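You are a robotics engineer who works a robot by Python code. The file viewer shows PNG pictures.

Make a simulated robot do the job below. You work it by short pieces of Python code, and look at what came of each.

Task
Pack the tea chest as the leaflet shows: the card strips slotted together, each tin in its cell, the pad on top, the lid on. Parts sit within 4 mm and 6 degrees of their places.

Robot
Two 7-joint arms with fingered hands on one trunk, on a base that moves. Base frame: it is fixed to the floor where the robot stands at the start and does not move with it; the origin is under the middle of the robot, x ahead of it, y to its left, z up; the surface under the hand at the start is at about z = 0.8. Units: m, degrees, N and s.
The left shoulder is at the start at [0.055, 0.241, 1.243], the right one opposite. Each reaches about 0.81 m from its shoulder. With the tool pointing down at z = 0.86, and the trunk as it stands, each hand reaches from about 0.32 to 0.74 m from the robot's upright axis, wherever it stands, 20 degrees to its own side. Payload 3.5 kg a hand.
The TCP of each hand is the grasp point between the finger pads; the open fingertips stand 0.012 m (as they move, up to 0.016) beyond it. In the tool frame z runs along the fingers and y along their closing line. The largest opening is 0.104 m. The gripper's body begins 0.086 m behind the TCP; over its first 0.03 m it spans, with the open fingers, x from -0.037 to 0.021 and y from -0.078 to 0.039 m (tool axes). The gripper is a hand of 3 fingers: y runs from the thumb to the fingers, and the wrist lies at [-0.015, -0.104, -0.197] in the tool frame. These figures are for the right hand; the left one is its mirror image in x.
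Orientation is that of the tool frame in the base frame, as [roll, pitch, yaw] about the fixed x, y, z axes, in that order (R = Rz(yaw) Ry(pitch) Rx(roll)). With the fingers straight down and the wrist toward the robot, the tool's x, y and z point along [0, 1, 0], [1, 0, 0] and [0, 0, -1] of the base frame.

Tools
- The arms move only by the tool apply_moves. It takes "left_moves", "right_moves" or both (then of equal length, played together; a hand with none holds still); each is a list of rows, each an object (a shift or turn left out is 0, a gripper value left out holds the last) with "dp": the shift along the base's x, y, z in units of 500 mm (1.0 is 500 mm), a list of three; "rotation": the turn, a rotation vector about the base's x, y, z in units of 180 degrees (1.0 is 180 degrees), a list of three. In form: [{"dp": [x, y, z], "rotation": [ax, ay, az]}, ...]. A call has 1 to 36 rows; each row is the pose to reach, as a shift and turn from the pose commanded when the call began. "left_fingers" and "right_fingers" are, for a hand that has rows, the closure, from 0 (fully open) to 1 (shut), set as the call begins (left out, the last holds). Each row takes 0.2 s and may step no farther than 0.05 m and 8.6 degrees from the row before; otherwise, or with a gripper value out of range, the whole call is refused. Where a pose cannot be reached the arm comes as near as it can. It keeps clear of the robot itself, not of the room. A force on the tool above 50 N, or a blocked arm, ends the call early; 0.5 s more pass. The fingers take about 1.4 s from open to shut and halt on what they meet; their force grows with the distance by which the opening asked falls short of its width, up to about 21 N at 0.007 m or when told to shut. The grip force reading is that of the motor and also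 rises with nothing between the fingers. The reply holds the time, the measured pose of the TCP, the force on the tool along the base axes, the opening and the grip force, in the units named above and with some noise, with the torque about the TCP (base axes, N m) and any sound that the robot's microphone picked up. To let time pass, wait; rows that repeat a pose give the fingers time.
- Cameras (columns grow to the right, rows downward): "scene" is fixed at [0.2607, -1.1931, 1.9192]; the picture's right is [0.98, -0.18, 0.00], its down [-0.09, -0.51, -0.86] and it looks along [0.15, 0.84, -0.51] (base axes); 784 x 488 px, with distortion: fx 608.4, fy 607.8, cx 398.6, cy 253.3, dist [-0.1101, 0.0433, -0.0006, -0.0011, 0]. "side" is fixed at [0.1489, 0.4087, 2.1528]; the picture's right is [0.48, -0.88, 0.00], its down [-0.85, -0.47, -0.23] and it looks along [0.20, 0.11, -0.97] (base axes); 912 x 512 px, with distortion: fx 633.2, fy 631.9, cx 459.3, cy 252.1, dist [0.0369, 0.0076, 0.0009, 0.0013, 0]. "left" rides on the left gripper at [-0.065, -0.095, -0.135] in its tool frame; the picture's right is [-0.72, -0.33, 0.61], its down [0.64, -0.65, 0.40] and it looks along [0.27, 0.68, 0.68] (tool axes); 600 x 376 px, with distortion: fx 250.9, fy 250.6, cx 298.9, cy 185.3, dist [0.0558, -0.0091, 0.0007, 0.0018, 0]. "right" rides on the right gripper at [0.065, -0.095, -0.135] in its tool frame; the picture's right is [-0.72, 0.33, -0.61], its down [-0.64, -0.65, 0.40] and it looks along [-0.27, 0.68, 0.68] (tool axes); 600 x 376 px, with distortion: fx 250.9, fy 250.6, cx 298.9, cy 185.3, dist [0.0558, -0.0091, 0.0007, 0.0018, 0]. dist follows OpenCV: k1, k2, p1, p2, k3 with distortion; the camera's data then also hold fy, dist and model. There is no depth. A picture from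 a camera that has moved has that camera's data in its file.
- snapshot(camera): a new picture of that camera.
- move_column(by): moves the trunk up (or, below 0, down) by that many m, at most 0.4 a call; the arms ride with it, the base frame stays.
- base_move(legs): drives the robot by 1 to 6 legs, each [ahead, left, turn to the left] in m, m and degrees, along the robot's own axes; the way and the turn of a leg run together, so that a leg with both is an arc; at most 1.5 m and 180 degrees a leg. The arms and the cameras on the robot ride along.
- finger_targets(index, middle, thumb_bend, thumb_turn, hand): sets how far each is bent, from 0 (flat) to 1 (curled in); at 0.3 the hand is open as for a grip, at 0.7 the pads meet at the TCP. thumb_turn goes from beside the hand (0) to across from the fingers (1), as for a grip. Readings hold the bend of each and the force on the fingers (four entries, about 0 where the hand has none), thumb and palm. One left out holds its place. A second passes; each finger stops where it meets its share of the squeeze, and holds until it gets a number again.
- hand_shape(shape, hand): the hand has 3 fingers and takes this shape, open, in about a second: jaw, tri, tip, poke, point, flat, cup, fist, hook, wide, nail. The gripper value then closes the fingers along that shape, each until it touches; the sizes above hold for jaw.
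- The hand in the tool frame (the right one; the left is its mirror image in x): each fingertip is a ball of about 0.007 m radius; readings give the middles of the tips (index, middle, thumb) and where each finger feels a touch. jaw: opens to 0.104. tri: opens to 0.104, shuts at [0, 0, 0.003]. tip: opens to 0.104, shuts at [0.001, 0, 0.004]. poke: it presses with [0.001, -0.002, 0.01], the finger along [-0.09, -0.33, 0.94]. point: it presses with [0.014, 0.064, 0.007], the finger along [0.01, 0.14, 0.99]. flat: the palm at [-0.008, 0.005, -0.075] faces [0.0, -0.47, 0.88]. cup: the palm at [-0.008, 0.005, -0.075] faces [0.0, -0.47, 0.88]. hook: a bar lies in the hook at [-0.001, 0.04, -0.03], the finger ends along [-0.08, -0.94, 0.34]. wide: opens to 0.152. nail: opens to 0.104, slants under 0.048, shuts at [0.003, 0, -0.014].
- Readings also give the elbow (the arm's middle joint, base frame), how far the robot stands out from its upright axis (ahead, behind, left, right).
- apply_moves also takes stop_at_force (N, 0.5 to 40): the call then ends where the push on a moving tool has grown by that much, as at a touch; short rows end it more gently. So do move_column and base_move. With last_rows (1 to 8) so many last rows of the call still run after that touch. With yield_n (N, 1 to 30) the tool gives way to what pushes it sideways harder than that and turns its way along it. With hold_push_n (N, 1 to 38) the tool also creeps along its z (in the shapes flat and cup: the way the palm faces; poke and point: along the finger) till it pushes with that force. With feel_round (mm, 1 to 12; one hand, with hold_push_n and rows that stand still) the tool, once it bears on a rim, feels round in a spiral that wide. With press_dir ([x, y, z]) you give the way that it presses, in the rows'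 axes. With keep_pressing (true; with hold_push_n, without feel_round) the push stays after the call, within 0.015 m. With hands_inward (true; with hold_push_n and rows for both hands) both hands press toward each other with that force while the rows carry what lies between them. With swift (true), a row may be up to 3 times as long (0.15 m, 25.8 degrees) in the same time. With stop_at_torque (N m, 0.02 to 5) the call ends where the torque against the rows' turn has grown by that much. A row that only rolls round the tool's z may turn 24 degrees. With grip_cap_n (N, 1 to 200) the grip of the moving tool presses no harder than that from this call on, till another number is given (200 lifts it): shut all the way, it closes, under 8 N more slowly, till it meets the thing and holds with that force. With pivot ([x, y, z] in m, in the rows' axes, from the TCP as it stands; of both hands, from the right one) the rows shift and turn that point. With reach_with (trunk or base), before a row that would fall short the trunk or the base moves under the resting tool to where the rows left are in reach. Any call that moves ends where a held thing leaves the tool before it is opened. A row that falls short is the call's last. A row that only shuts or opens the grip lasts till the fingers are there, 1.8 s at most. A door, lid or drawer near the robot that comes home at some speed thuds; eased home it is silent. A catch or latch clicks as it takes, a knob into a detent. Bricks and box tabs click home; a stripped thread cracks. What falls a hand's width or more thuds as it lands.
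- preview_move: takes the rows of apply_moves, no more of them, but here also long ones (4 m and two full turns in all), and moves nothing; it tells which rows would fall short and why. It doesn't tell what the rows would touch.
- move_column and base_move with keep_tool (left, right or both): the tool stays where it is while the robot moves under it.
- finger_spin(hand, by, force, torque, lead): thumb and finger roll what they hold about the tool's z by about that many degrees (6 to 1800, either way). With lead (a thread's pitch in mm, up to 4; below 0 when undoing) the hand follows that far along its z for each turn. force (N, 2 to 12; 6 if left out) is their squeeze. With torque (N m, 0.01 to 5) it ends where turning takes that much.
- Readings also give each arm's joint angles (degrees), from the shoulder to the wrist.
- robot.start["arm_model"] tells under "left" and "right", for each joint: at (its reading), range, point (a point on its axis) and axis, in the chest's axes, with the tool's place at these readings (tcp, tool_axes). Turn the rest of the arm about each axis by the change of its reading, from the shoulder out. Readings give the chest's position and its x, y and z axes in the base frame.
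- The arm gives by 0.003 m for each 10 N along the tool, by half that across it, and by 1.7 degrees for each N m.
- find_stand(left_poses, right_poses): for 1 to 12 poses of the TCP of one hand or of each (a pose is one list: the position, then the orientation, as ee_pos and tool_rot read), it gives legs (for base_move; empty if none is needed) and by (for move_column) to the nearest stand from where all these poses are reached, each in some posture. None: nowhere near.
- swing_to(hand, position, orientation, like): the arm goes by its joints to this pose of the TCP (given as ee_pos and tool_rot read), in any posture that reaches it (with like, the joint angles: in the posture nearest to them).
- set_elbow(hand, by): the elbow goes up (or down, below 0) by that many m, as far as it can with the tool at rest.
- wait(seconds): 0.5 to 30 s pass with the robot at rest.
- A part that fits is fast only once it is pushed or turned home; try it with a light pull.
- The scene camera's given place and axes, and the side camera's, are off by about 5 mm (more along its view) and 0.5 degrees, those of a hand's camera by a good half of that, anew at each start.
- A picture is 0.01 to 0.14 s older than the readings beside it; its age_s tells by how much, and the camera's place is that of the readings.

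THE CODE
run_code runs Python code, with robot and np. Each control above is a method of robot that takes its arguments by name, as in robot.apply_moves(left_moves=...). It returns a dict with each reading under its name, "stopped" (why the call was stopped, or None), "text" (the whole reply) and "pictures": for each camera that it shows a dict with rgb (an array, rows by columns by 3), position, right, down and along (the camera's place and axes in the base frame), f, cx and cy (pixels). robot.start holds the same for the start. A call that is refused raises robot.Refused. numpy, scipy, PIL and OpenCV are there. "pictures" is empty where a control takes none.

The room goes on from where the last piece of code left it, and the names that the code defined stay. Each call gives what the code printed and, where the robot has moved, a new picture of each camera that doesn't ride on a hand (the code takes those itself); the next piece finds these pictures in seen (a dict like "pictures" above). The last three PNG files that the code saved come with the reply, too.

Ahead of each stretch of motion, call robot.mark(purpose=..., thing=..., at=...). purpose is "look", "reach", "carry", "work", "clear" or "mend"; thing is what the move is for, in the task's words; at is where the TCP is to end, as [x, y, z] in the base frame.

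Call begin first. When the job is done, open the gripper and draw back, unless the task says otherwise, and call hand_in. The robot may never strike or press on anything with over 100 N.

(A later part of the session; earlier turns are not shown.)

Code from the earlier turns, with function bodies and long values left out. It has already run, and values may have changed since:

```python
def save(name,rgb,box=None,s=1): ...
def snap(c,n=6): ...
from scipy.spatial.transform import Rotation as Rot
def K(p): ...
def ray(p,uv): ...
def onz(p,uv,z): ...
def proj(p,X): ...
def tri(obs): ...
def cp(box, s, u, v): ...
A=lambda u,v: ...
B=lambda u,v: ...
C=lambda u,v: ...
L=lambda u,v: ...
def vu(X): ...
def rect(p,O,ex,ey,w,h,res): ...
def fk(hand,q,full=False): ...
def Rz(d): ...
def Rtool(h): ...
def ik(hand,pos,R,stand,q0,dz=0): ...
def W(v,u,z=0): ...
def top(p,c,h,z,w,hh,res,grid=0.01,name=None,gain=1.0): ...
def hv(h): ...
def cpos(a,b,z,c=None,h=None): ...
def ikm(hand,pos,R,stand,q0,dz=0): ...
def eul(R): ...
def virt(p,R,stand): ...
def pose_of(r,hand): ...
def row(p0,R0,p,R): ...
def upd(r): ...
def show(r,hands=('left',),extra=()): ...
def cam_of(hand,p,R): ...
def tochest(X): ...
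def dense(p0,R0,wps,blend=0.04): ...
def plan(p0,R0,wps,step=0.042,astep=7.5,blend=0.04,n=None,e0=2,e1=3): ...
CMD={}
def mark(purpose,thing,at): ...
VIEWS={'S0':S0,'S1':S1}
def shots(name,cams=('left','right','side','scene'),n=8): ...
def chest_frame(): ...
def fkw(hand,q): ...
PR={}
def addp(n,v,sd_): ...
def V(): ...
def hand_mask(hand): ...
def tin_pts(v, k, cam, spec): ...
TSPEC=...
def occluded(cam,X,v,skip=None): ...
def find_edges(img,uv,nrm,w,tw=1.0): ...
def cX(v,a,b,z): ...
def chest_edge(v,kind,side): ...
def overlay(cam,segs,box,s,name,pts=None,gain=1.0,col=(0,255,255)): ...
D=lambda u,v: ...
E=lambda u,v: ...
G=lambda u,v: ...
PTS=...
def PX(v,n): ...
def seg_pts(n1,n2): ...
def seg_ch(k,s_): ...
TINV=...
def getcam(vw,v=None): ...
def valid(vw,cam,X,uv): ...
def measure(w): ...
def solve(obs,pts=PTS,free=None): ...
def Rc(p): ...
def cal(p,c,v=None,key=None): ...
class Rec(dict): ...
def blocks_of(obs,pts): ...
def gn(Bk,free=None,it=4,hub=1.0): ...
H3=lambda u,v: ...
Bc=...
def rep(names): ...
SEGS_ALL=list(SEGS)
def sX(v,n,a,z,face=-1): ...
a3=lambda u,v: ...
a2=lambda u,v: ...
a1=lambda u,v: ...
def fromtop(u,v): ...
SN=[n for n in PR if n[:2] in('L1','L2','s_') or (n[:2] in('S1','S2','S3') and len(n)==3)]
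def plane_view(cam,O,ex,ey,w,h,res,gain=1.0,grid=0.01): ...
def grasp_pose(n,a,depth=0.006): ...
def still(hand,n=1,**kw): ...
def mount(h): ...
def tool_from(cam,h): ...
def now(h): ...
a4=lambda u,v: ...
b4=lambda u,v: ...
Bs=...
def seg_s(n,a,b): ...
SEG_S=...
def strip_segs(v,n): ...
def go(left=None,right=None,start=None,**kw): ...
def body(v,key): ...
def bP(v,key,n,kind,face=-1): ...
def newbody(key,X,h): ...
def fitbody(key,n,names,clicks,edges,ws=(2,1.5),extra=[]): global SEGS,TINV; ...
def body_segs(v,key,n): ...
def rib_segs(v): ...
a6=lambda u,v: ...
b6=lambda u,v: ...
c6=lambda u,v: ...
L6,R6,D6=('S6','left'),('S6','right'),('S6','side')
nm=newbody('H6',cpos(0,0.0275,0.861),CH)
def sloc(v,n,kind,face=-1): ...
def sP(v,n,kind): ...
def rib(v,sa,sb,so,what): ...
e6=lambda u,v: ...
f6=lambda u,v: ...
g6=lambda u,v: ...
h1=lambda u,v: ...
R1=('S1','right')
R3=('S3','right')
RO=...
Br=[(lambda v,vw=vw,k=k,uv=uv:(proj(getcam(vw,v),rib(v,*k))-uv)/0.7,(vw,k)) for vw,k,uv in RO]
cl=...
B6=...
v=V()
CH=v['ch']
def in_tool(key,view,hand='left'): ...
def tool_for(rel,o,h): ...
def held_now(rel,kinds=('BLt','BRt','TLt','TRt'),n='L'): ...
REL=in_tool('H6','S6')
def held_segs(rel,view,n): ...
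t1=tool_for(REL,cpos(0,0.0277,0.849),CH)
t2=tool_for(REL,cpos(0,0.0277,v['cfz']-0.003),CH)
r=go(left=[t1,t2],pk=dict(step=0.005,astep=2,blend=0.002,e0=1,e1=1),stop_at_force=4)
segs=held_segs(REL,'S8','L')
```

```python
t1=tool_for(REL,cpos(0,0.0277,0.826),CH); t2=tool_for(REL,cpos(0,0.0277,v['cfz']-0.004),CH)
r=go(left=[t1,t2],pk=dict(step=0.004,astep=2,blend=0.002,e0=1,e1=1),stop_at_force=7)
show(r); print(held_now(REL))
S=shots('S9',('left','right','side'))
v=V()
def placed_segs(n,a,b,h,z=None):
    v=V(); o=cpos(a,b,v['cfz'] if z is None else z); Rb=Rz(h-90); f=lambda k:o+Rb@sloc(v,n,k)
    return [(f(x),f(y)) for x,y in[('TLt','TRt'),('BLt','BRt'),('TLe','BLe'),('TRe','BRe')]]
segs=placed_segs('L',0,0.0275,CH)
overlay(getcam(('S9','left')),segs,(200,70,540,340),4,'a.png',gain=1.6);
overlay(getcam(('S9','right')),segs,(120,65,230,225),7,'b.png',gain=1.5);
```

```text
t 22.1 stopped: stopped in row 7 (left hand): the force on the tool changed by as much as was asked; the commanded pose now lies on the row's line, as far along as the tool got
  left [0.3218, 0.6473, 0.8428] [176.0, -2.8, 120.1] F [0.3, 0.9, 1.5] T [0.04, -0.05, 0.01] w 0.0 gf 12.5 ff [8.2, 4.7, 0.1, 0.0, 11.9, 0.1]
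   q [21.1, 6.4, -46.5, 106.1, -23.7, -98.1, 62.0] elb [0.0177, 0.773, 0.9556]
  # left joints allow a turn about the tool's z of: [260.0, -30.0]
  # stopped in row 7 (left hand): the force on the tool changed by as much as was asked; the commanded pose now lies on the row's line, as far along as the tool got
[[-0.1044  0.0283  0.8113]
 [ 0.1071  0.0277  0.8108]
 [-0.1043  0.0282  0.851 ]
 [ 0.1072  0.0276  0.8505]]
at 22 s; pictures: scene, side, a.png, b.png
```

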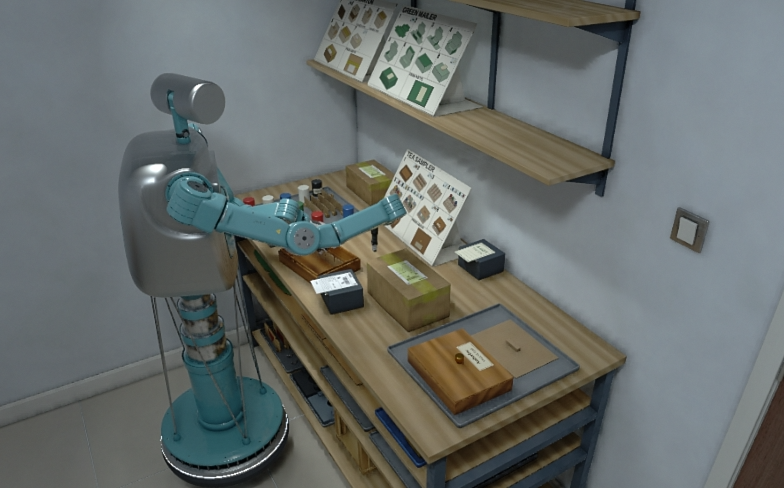

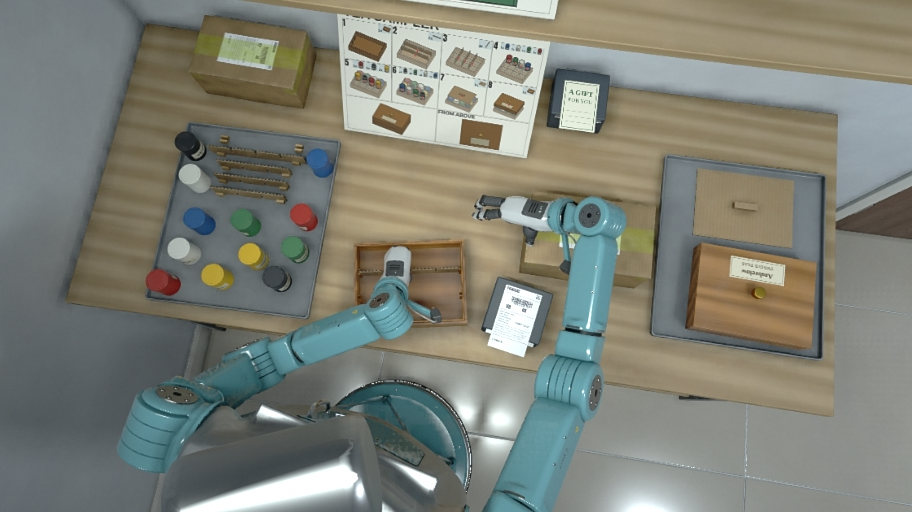

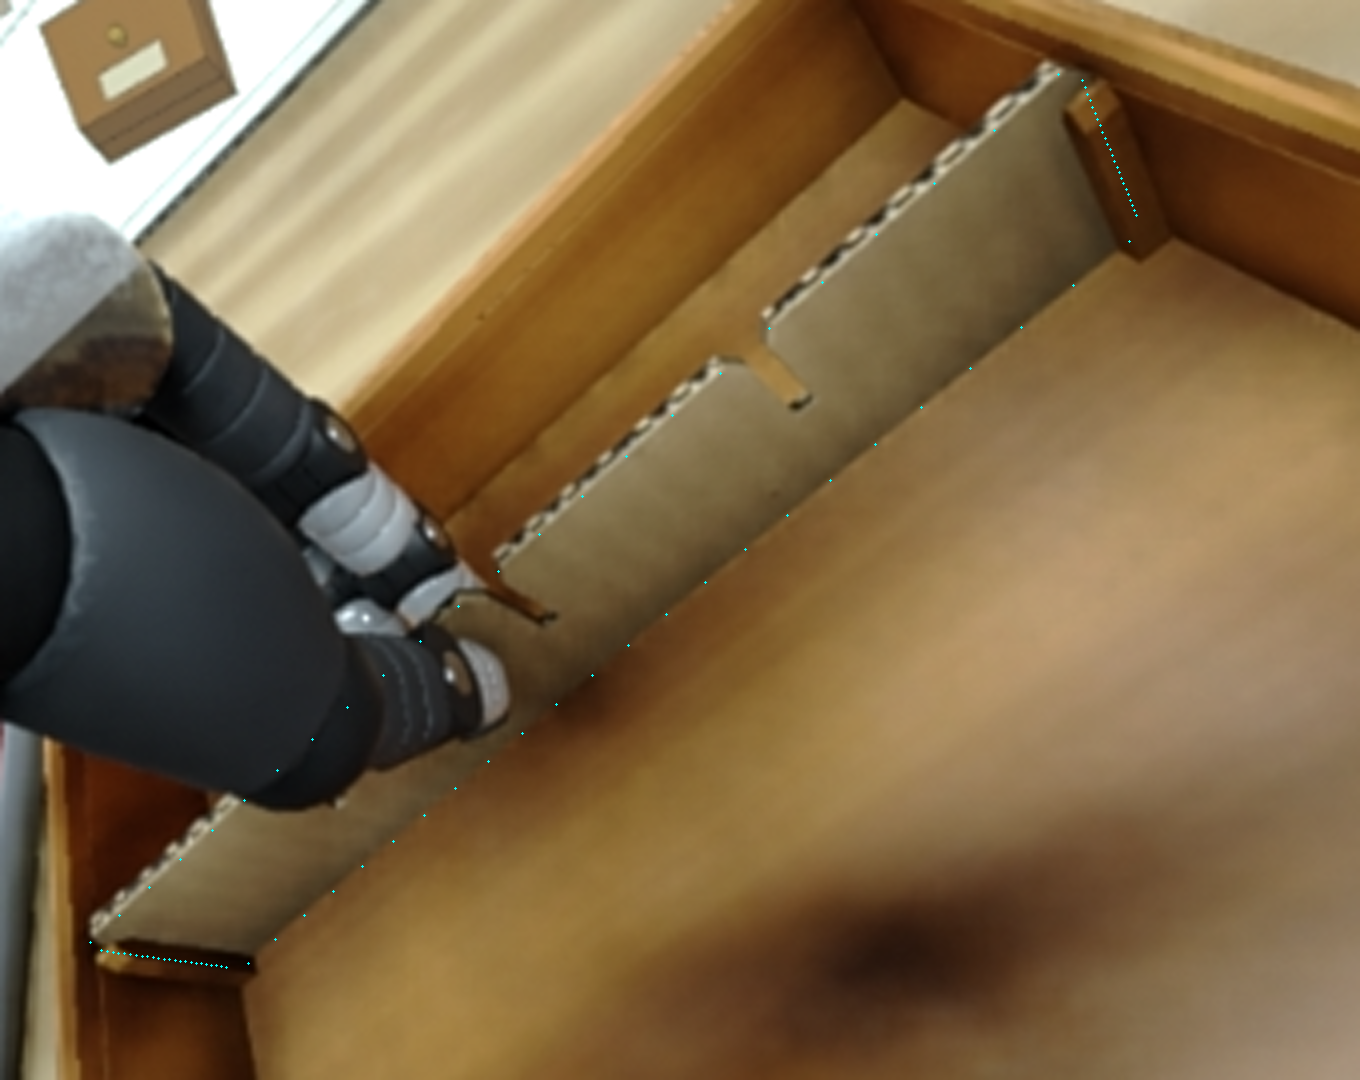

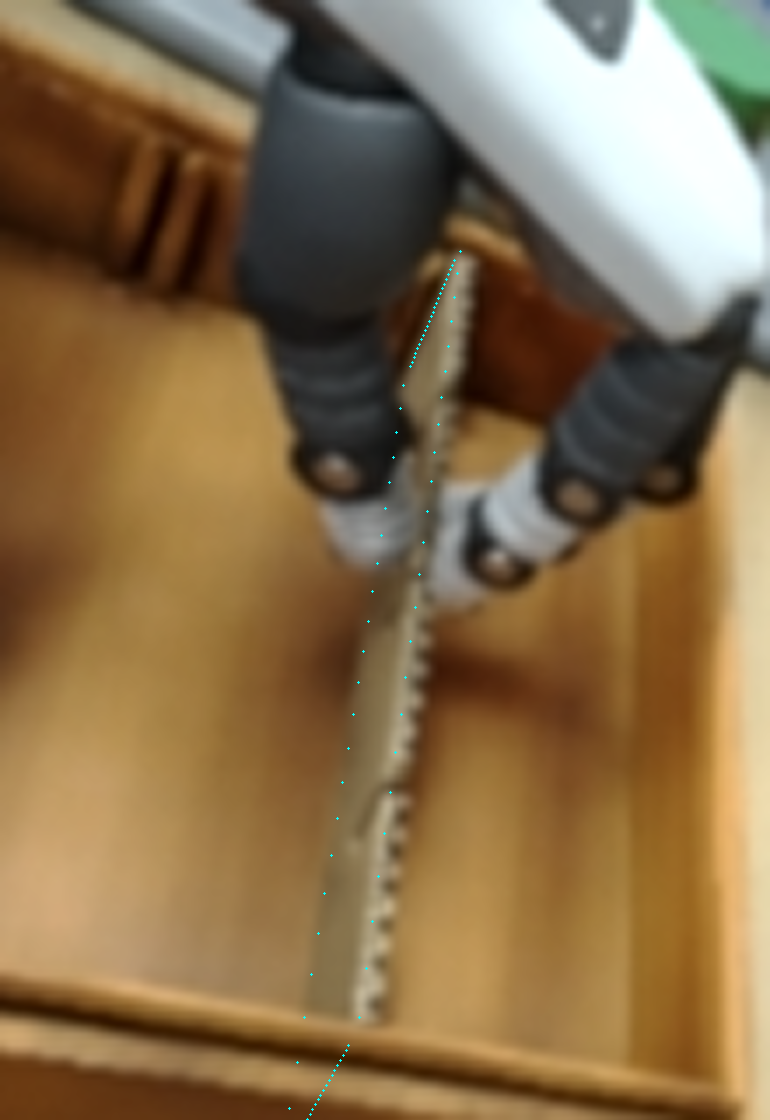

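```python
p,R=now('left')
mark('clear','long card strip',p+[0,0,0.06])
r=still('left',1,left_fingers=0.895)
show(r)
g,Rg=grasp_pose('L2',-0.018,0.008)
up=p.copy(); up[2]=0.925; ov=g.copy(); ov[2]=0.925
mark('reach','long card strip',g)
r=go(left=[(up,R),(ov,Rg),(g,Rg)],pk=dict(blend=[0.04,0.04],step=0.04,e0=3,e1=5))
show(r); p,R=now('left'); print('err',R.T@(p-g),np.round(eul(R),2))
S=shots('S10',('left','right','side'))
v=V()
overlay(getcam(('S10','left')),sum([strip_segs(v,n) for n in['L2','S1']],[]),(200,70,540,376),4,'a.png',gain=1.8);
overlay(getcam(('S10','right')),placed_segs('L',0,0.0275,CH),(0,25,260,260),5,'b.png',gain=1.3);
```

```text
t 23.3 stopped: None
  left [0.3219, 0.6467, 0.843] [176.0, -2.9, 120.0] F [0.0, 0.0, -0.4] T [0.04, -0.02, -0.02] w 0.0089 gf 0.0 ff [0.0, 0.1, 0.0, 0.0, 0.0, 0.0]
   q [21.0, 6.4, -46.5, 106.1, -23.7, -98.0, 62.1] elb [0.0177, 0.773, 0.9556]
  # left joints allow a turn about the tool's z of: [260.0, -30.0]
t 27.5 stopped: None
  left [0.3893, 1.0819, 0.8379] [179.9, -0.3, 112.1] F [0.4, 0.1, 0.6] T [0.0, 0.02, 0.01] w 0.0099 gf 0.1 ff [0.1, 0.1, 0.1, 0.0, 0.1, 0.1]
   q [32.3, 37.4, -3.4, 64.2, 33.1, -56.8, 2.3] elb [0.0289, 0.9452, 1.0387]
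  # left joints allow a turn about the tool's z of: [40.0, -90.0]
err [ 0.0002  0.0005 -0.0005] [179.98  -0.22 111.92]
at 28 s; pictures: scene, side, a.png, b.png
```

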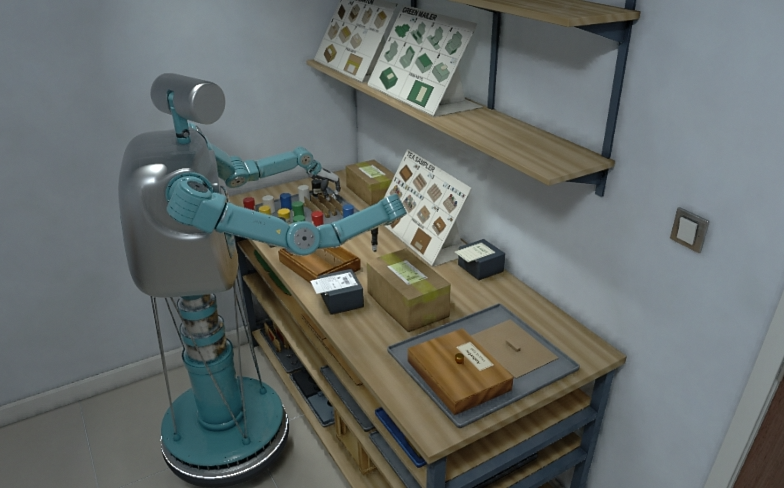

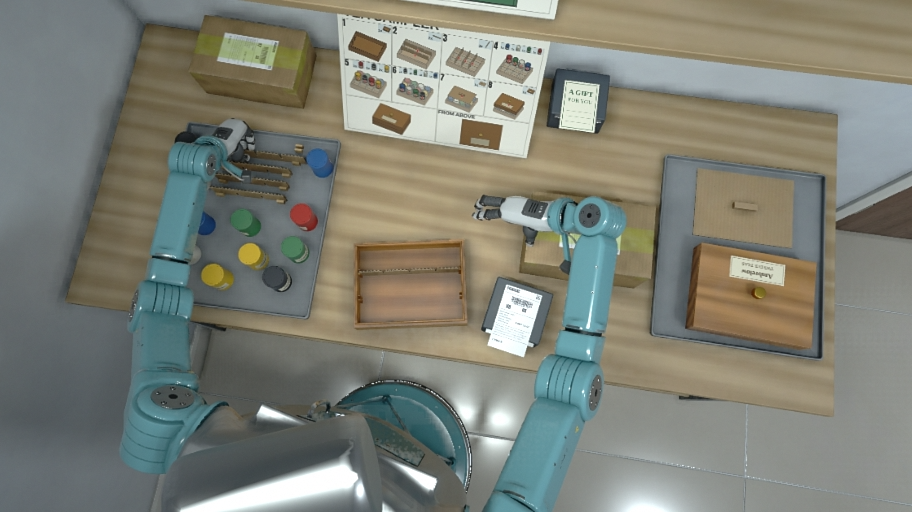

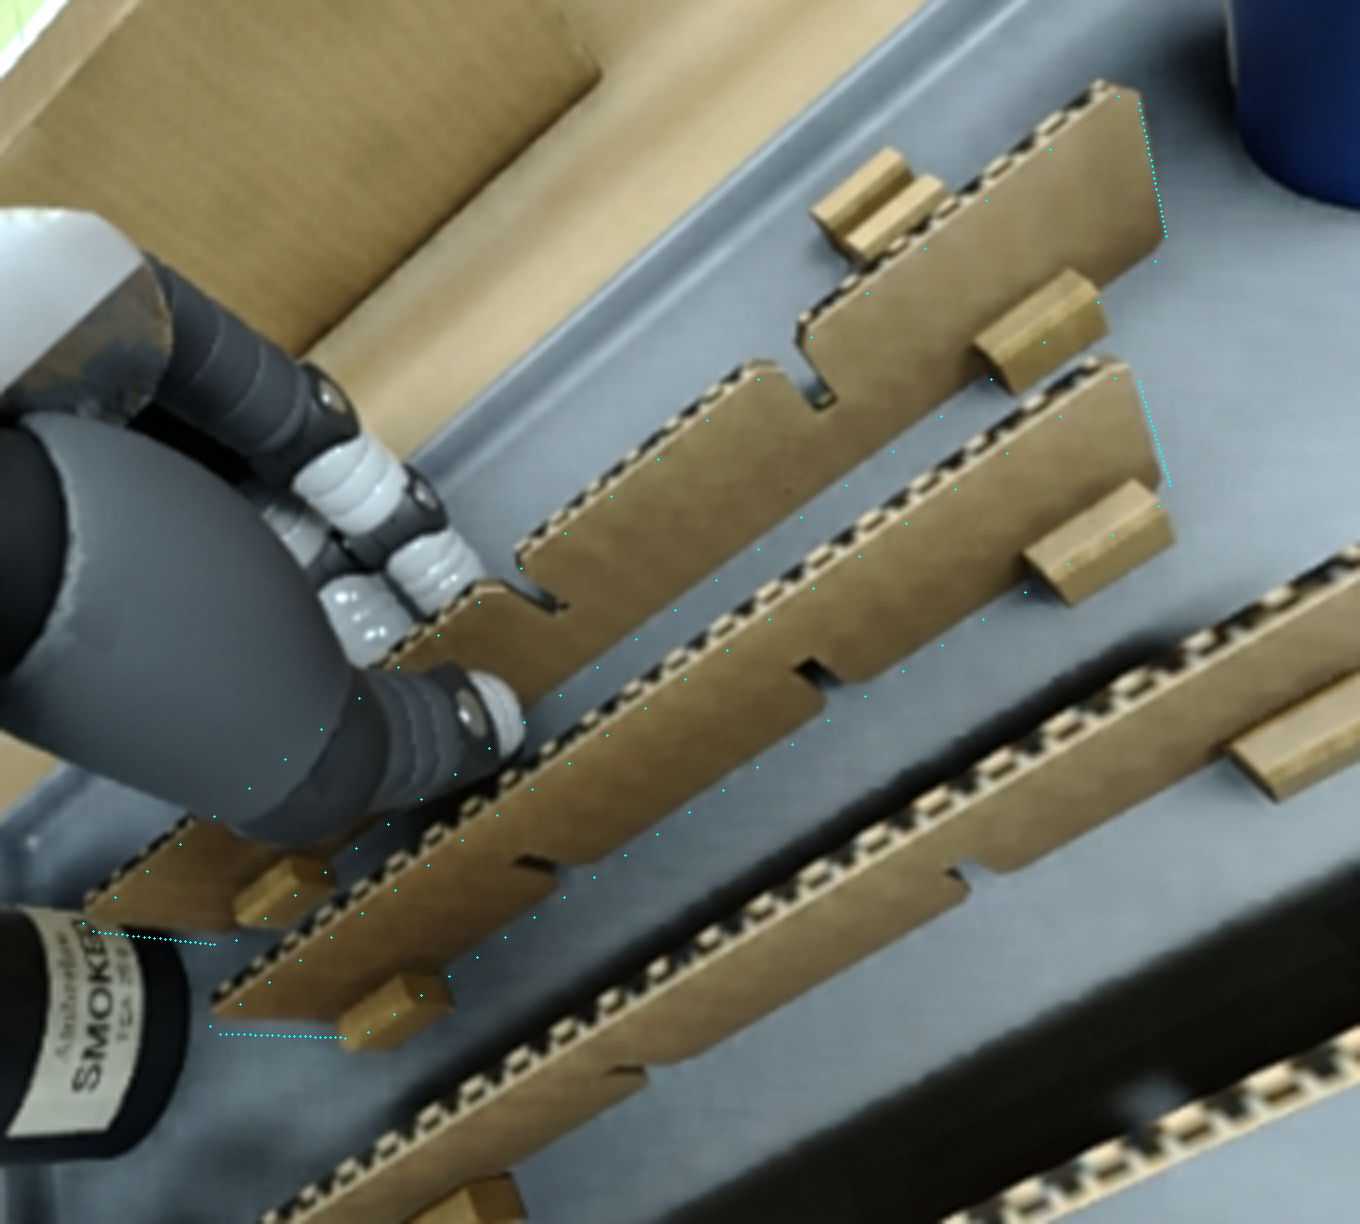

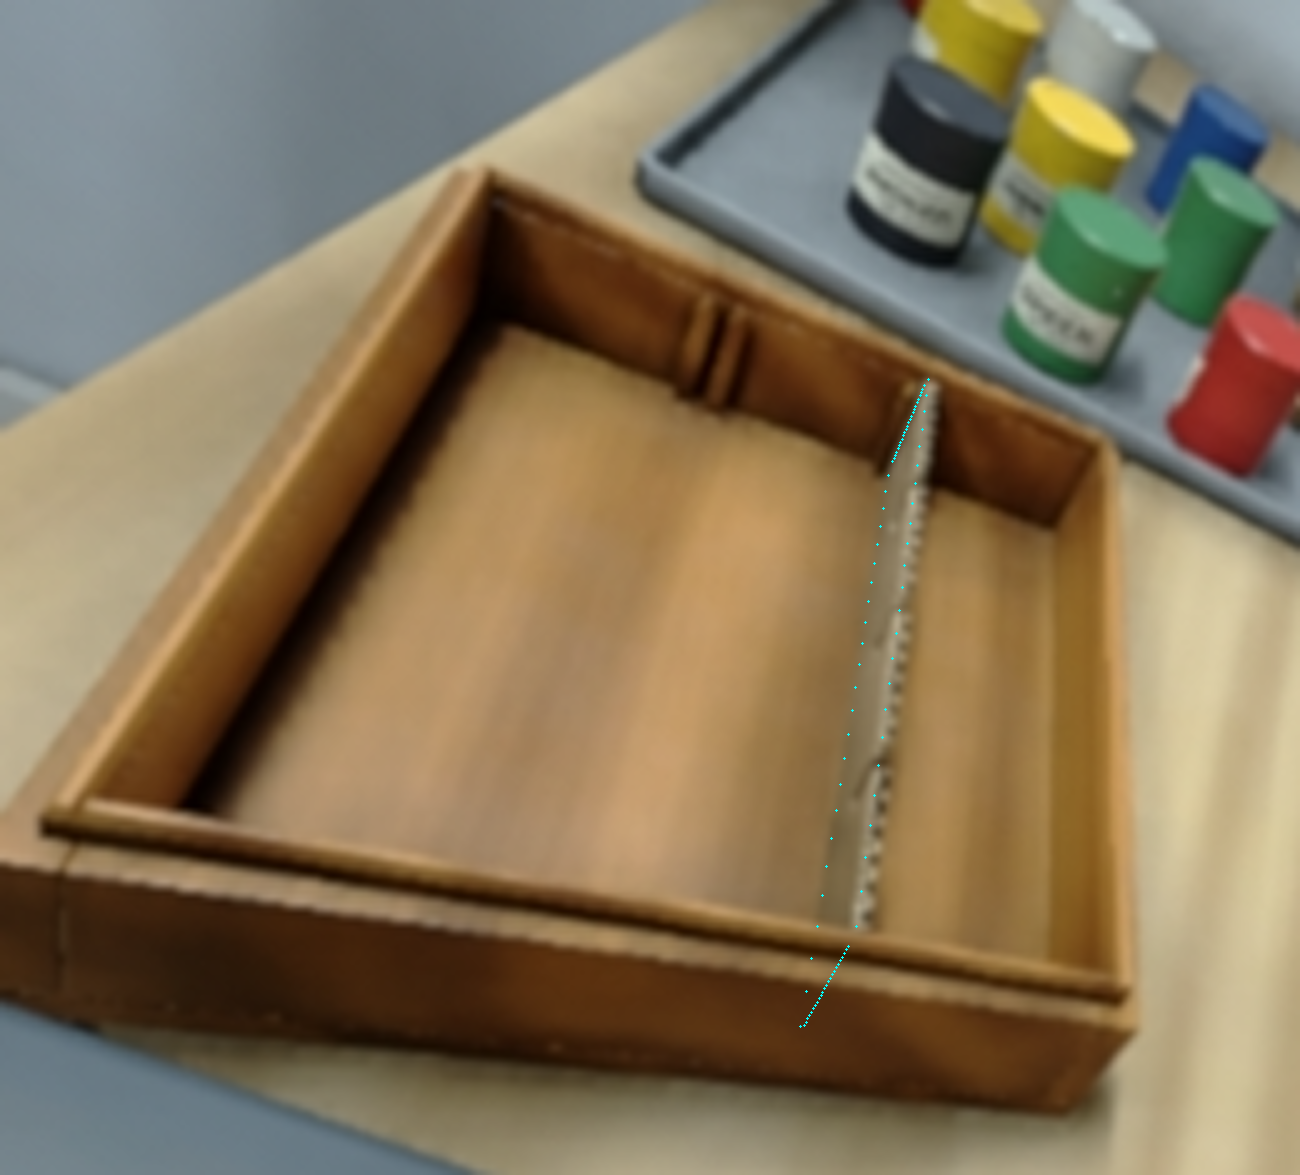

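```python
c=getcam(('S10','left')); v=V()
pts=np.vstack([proj(c,tin_pts(v,k,c,TSPEC)) for k in('k2','b2','w2')]+[proj(c,PX(v,'b2c')),proj(c,PX(v,'lfBL'))])
overlay(c,[(PX(v,'lfBL'),PX(v,'lfBR'))]+sum([strip_segs(v,n) for n in['S1','S2']],[]),(150,0,600,376),3,'a.png',gain=1.8,pts=pts);
c2=robot.snapshot(camera='left')['pictures']['left']; print(c2['position'],VIEWS['S10']['left']['position'])
for k in ['S0','S1','S2','S3','S4','S5','S6','S7','S8','S9','S10']:
    r_=VIEWS[k]['r']; T,Rt,_=fk('left',r_['left_joint angles'],True); Ca=np.array(r_['chest axes']).T; T=Ca@T+np.array(r_['chest position'])
    p,R=tool_from(VIEWS[k]['left'],'left'); print(k,(p-r_['left_ee_pos'])*1000,(p-T)*1000,np.degrees(Rot.from_matrix(R@pose_of(r_,'left')[1].T).as_rotvec()).round(2))
```

```text
[0.3265 0.9869 0.9724] [0.3265 0.9869 0.9724]
S0 [1.3118 1.144  1.9482] [1.0836 0.473  0.0377] [-0.04 -0.05 -0.09]
S1 [0.5591 1.3372 0.4306] [-1.2703  1.0308  0.5459] [-0.02  0.01 -0.03]
S2 [ 1.1179  0.8288 -0.4141] [-0.2753 -0.8109  0.7199] [-0.1   0.    0.06]
S3 [0.1848 0.5951 1.4776] [0.0334 0.456  2.6462] [ 0.08  0.05 -0.  ]
S4 [-0.9777  1.2619  0.6012] [0.2218 1.0317 0.9085] [0.02 0.02 0.01]
S5 [-0.0504  2.7571 -0.5184] [0.3605 1.084  1.3513] [ 0.04 -0.02  0.06]
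S6 [0.7    1.0937 1.1583] [-0.5085 -0.9427  0.393 ] [-0.04  0.04  0.11]
S7 [0.0949 0.7779 0.2171] [-0.8365  0.5985  0.1878] [-0.16 -0.02  0.1 ]
S8 [0.89   2.2501 0.8121] [0.2116 1.5706 0.9784] [-0.04 -0.09 -0.08]
S9 [0.7307 0.42   0.9939] [-0.1674 -0.1937  0.5475] [ 0.11  0.01 -0.16]
S10 [ 0.9081  1.2607 -0.2225] [0.431  0.2913 0.4995] [-0.11  0.05 -0.18]
at 28 s; pictures: a.png
```

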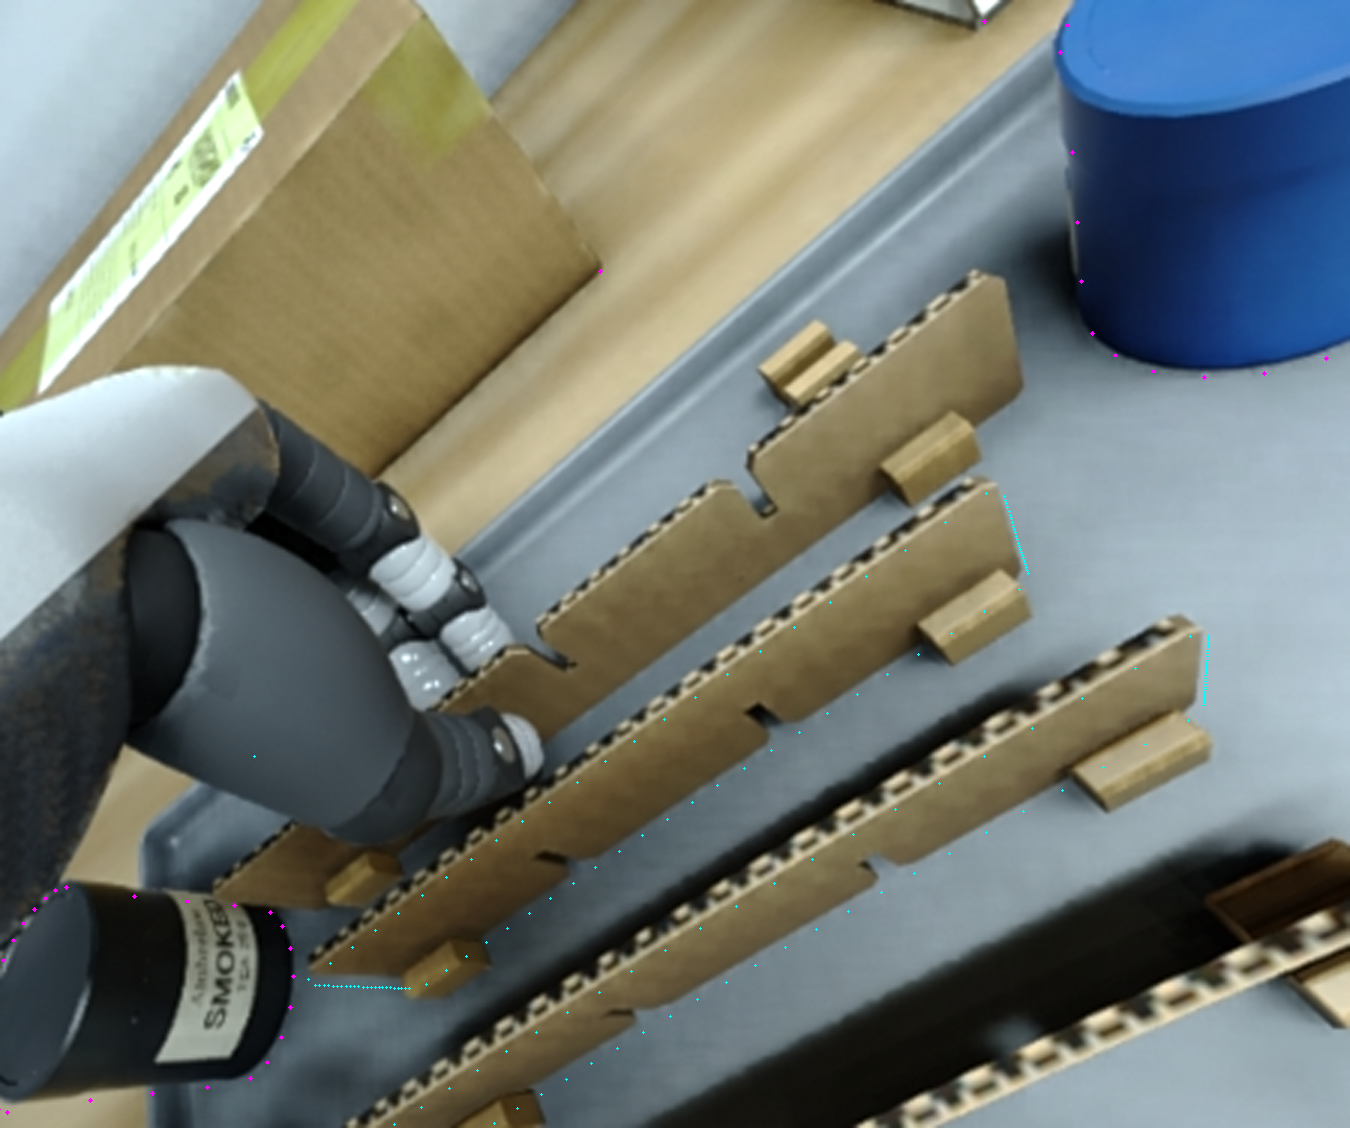

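```python
r=still('left',1,left_fingers=1.0,grip_cap_n=12); show(r)
p,R=now('left')
t1=tool_for(REL,cpos(0,-0.0275,0.862),CH)
up=p.copy(); up[2]=0.935; over=t1[0].copy(); over[2]=0.93
mark('carry','long card strip',tool_for(REL,cpos(0,-0.0275,v['cfz']),CH)[0])
wps=[(up,R),(over,t1[1]),t1]
r=go(left=wps,pk=dict(blend=[0.035,0.03],step=0.04,e0=3,e1=4))
show(r); print(held_now(REL))
S=shots('S11',('left','right','side'))
def chest_segs(v): return [chest_edge(v,k,s_) for k in('ot','it','fl') for s_ in 'FBLR']
def rib_pts(cam,v): return [proj(cam,rib(v,sa,sb,so,w)) for sa in(-1,1) for sb in(-1,1) for so in(-1,1) for w in('ri','rw')]
segs=held_segs(REL,'S11','L'); c=getcam(('S11','left'))
overlay(c,segs+chest_segs(v),(200,40,560,376),4,'a.png',gain=1.6,pts=rib_pts(c,v));
c=getcam(('S11','right'))
overlay(c,segs,(60,35,230,215),6,'b.png',gain=1.5,pts=rib_pts(c,v));
overlay(getcam(('S11','side')),segs,(335,225,485,340),8,'c.png',gain=1.2);
```

```text
t 28.4 stopped: None
  left [0.3897, 1.0826, 0.837] [179.9, -0.3, 112.1] F [0.4, -0.7, 0.3] T [0.0, -0.01, 0.0] w 0.0002 gf 11.9 ff [3.7, 2.0, 0.0, 0.0, 5.5, 0.0]
   q [32.4, 37.4, -3.4, 64.3, 33.0, -56.9, 2.3] elb [0.0306, 0.9475, 1.0394]
  # left joints allow a turn about the tool's z of: [40.0, -90.0]
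t 32.5 stopped: None
  left [0.2737, 0.618, 0.893] [176.2, -2.7, 120.1] F [0.2, -0.4, 0.2] T [0.02, 0.02, -0.02] w 0.0002 gf 11.0 ff [6.9, 3.9, 0.0, 0.0, 10.6, 0.1]
   q [16.9, 1.4, -49.3, 118.4, -32.2, -110.0, 56.1] elb [-0.0023, 0.7436, 0.9503]
  # left joints allow a turn about the tool's z of: [280.0, -10.0]
[[-0.1056 -0.0297  0.8614]
 [ 0.1058 -0.0297  0.8614]
 [-0.1057 -0.0297  0.9011]
 [ 0.1058 -0.0297  0.9012]]
at 33 s; pictures: scene, side, a.png, b.png, c.png
```

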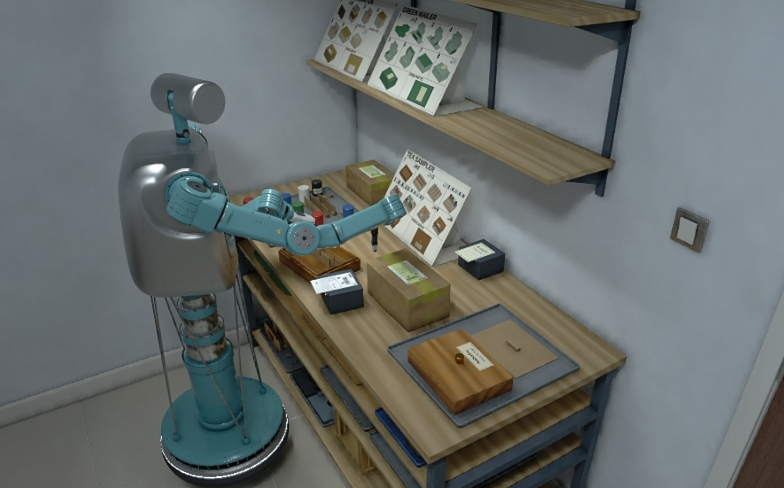

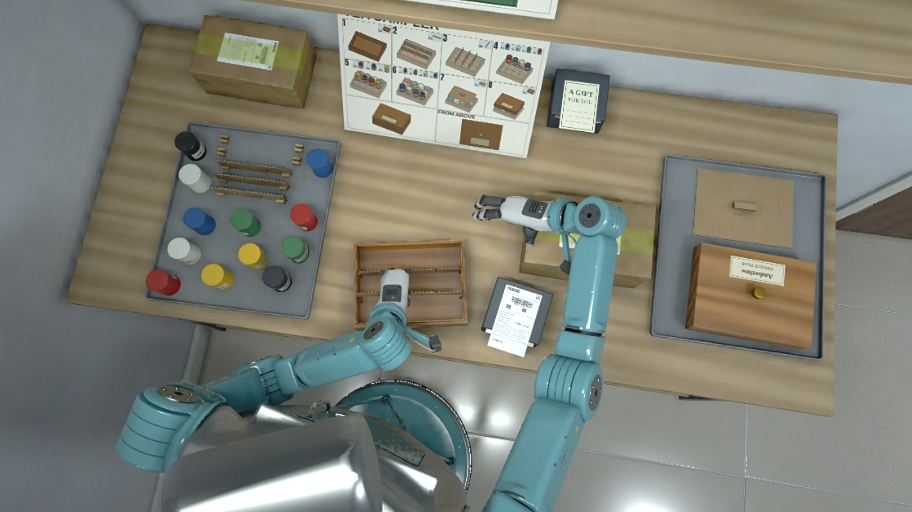

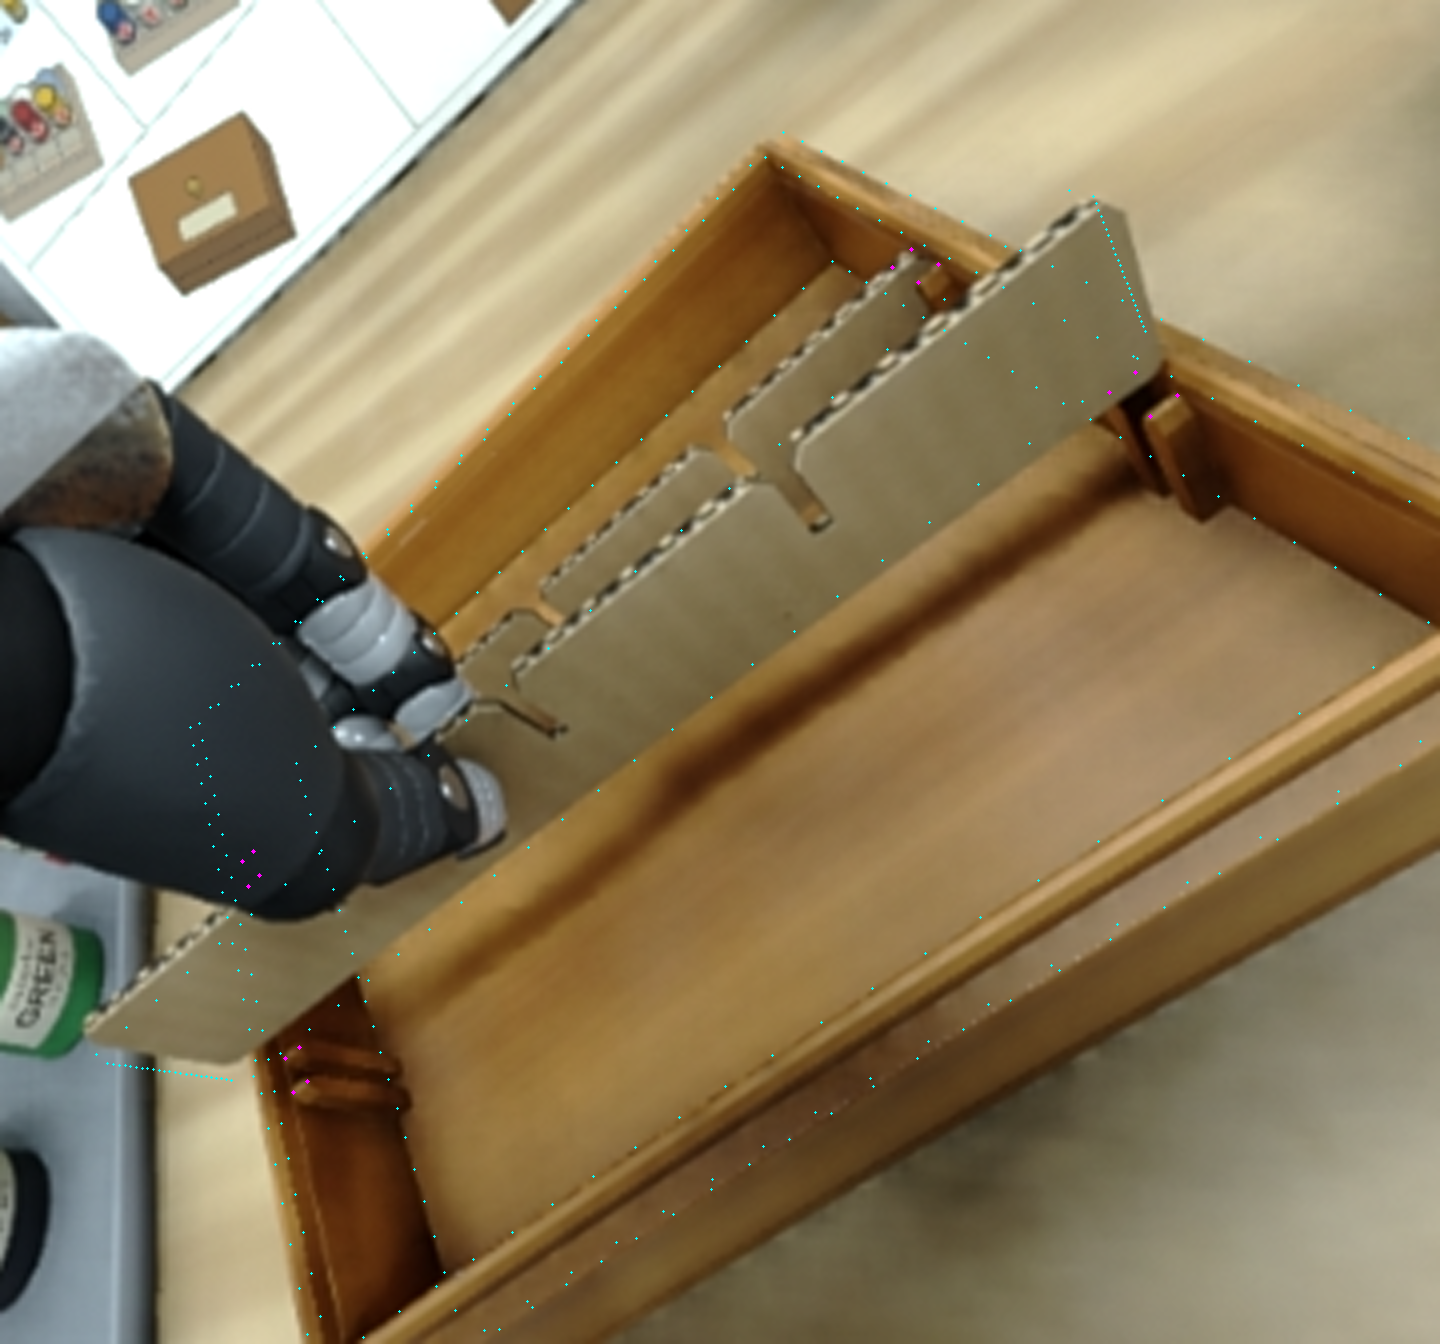

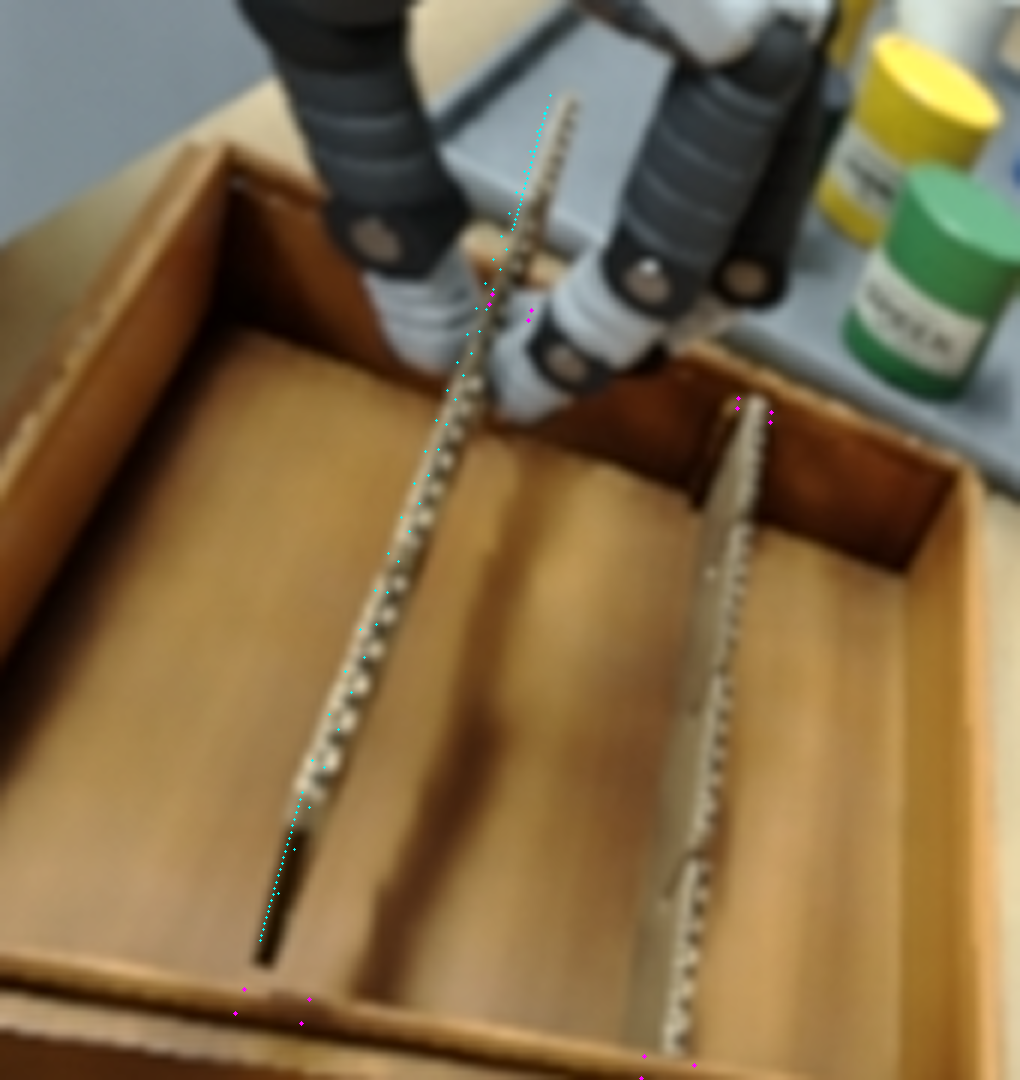

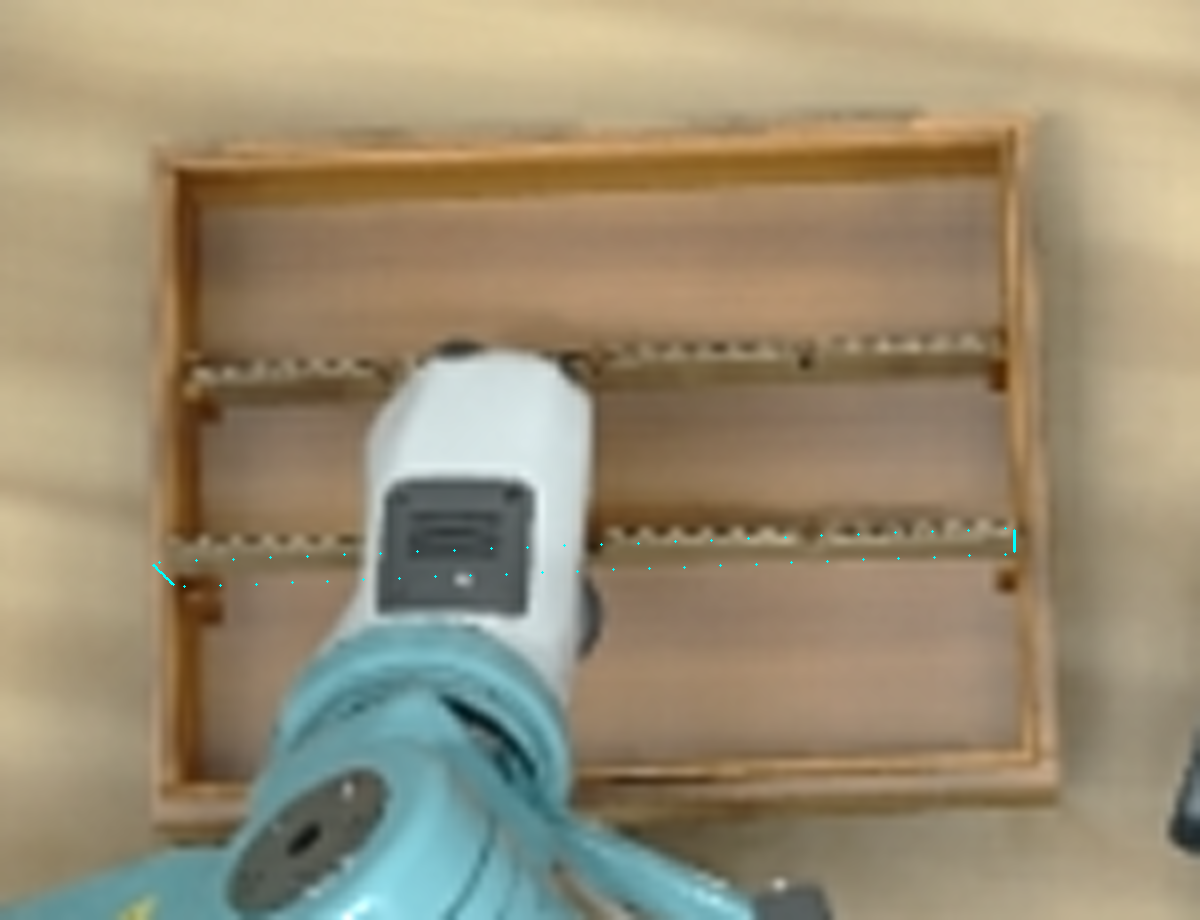

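```python
_sloc=sloc
def sloc(v,n,kind,face=-1):
    if isinstance(kind,str) and kind.endswith('0'): return _sloc(v,n,kind[:-1],0)
    return _sloc(v,n,kind,face)
def viewp(vw,st=0.0008,sr=0.12):
    out=[]
    for k in 'xyz':
        addp(vw[0]+vw[1]+'_t'+k,0,st); addp(vw[0]+vw[1]+'_r'+k,0,sr); out+=[vw[0]+vw[1]+'_t'+k,vw[0]+vw[1]+'_r'+k]
    return out
def ptb(vw,f,uv,s_=0.7,tag='pt'): return (lambda v:(proj(getcam(vw,v),f(v))-uv)/s_,(vw,tag))
def ribb(vw,k,uv): return ptb(vw,lambda v:rib(v,*k),uv,0.7,k)
a_=lambda u,v:cp((200,40),4,u,v); b_=lambda u,v:cp((60,35),6,u,v); c_=lambda u,v:cp((335,225),8,u,v)
Lv,Rv,Dv=('S11','left'),('S11','right'),('S11','side')
nm=newbody('H11',cpos(0,-0.0275,0.861),CH)+viewp(Lv)
ex=[ribb(Lv,k,a_(*uv)) for k,uv in [((1,-1,-1,'ri'),(1151,418)),((1,-1,-1,'rw'),(1177,397)),((1,-1,-1,'fif'),(1204,521)),((1,1,-1,'ri'),(919,285)),((1,1,-1,'rw'),(938,268)),((-1,-1,-1,'ri'),(308,1080)),((-1,-1,-1,'rw'),(294,1092))]]+[ptb(Lv,lambda v:cX(v,v['cia'],v['cib'],v['cfz']),a_(835,264))]
cl=[(Lv,k,a_(*uv),0.7) for k,uv in [('TRt',(1108,203)),('TRe',(1126,213)),('BRt',(1152,378)),(1,(821,529)),((1,1),(803,442)),((1,-1),(755,482)),(0,(561,737)),((0,1),(522,675)),('TL',(87,1037)),('BL',(232,1063))]]
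cl+=[(Rv,k,b_(*uv),0.7) for k,uv in [('TLc',(570,98)),('BRe0',(264,965)),('TRe0',(302,832))]]+[(Dv,'TLc',c_(168,548),0.6),(Dv,'TRc',c_(1018,522),0.6)]
Bx=fitbody('H11','L',nm,cl,[(Lv,'BLt','BRt',0.02,0.98,-1),(Lv,'TRe','BRe',0.1,0.9,-1),(Lv,'TLe','BLe',0.3,0.8,-1)],extra=ex)
v=V(); print(tochest([bP(v,'H11','L',k,0) for k in('BLt','BRt','TLt','TRt')]))
REL2=in_tool('H11','S11')
t1=tool_for(REL2,cpos(0,-0.0275,0.8545),CH); print(t1[0]-now('left')[0],eul(t1[1]))
```

```text
click (('S11', 'left'), 'TRt') [-1.9  0.4]
  click (('S11', 'left'), 1) [ 1.6 -1.2]
  click (('S11', 'left'), 0) [ 0.1 -1.9]
  edges [('left', 20, 0.08), ('left', 35, -0.03), ('left', 38, -0.07)]
   H11X 0.2830±0.0002; H11Y 0.6046±0.0002; H11Z 0.8610±0.0004; H11H 30.7678±0.1076; H11Rx 0.3900±0.3431; H11Ry 2.6777±0.1740; S11left_tx -0.0003±0.0004; S11left_rx 0.0127±0.0941; S11left_ty -0.0002±0.0004; S11left_ry -0.0100±0.0958; S11left_tz -0.0002±0.0003; S11left_rz -0.0573±0.0835
[[-0.1046 -0.0276  0.866 ]
 [ 0.1066 -0.0298  0.8561]
 [-0.1027 -0.0279  0.9056]
 [ 0.1085 -0.0301  0.8958]]
[-0.0003  0.0028 -0.0074] [176.4129630965016, -0.06524647808501509, 120.68564560604702]
at 33 s; pictures: none, as the robot has not moved
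```

```python
r=go(left=[t1],start={'left':CMD['left']},pk=dict(step=0.004,astep=2))
show(r); print(held_now(REL2))
S=shots('S12',('left','right','side'))
segs=held_segs(REL2,'S12','L'); c=getcam(('S12','left'))
overlay(c,segs,(200,70,540,340),4,'a.png',gain=1.6,pts=rib_pts(c,v));
c=getcam(('S12','right'))
overlay(c,segs,(60,35,230,215),6,'b.png',gain=1.5,pts=rib_pts(c,v));
```

```text
t 33.7 stopped: None
  left [0.2706, 0.6192, 0.8853] [176.4, 0.0, 120.6] F [0.6, -0.7, 1.1] T [-0.02, 0.02, -0.02] w 0.0002 gf 12.2 ff [7.0, 3.8, 0.0, 0.1, 10.5, 0.0]
   q [14.6, 2.6, -48.4, 119.5, -31.5, -106.9, 58.5] elb [-0.0144, 0.7496, 0.9471]
  # left joints allow a turn about the tool's z of: [290.0, -10.0]
[[-0.1047 -0.0302  0.8531]
 [ 0.1067 -0.0306  0.8534]
 [-0.1048 -0.0302  0.8928]
 [ 0.1067 -0.0306  0.8932]]
at 34 s; pictures: scene, side, a.png, b.png
```

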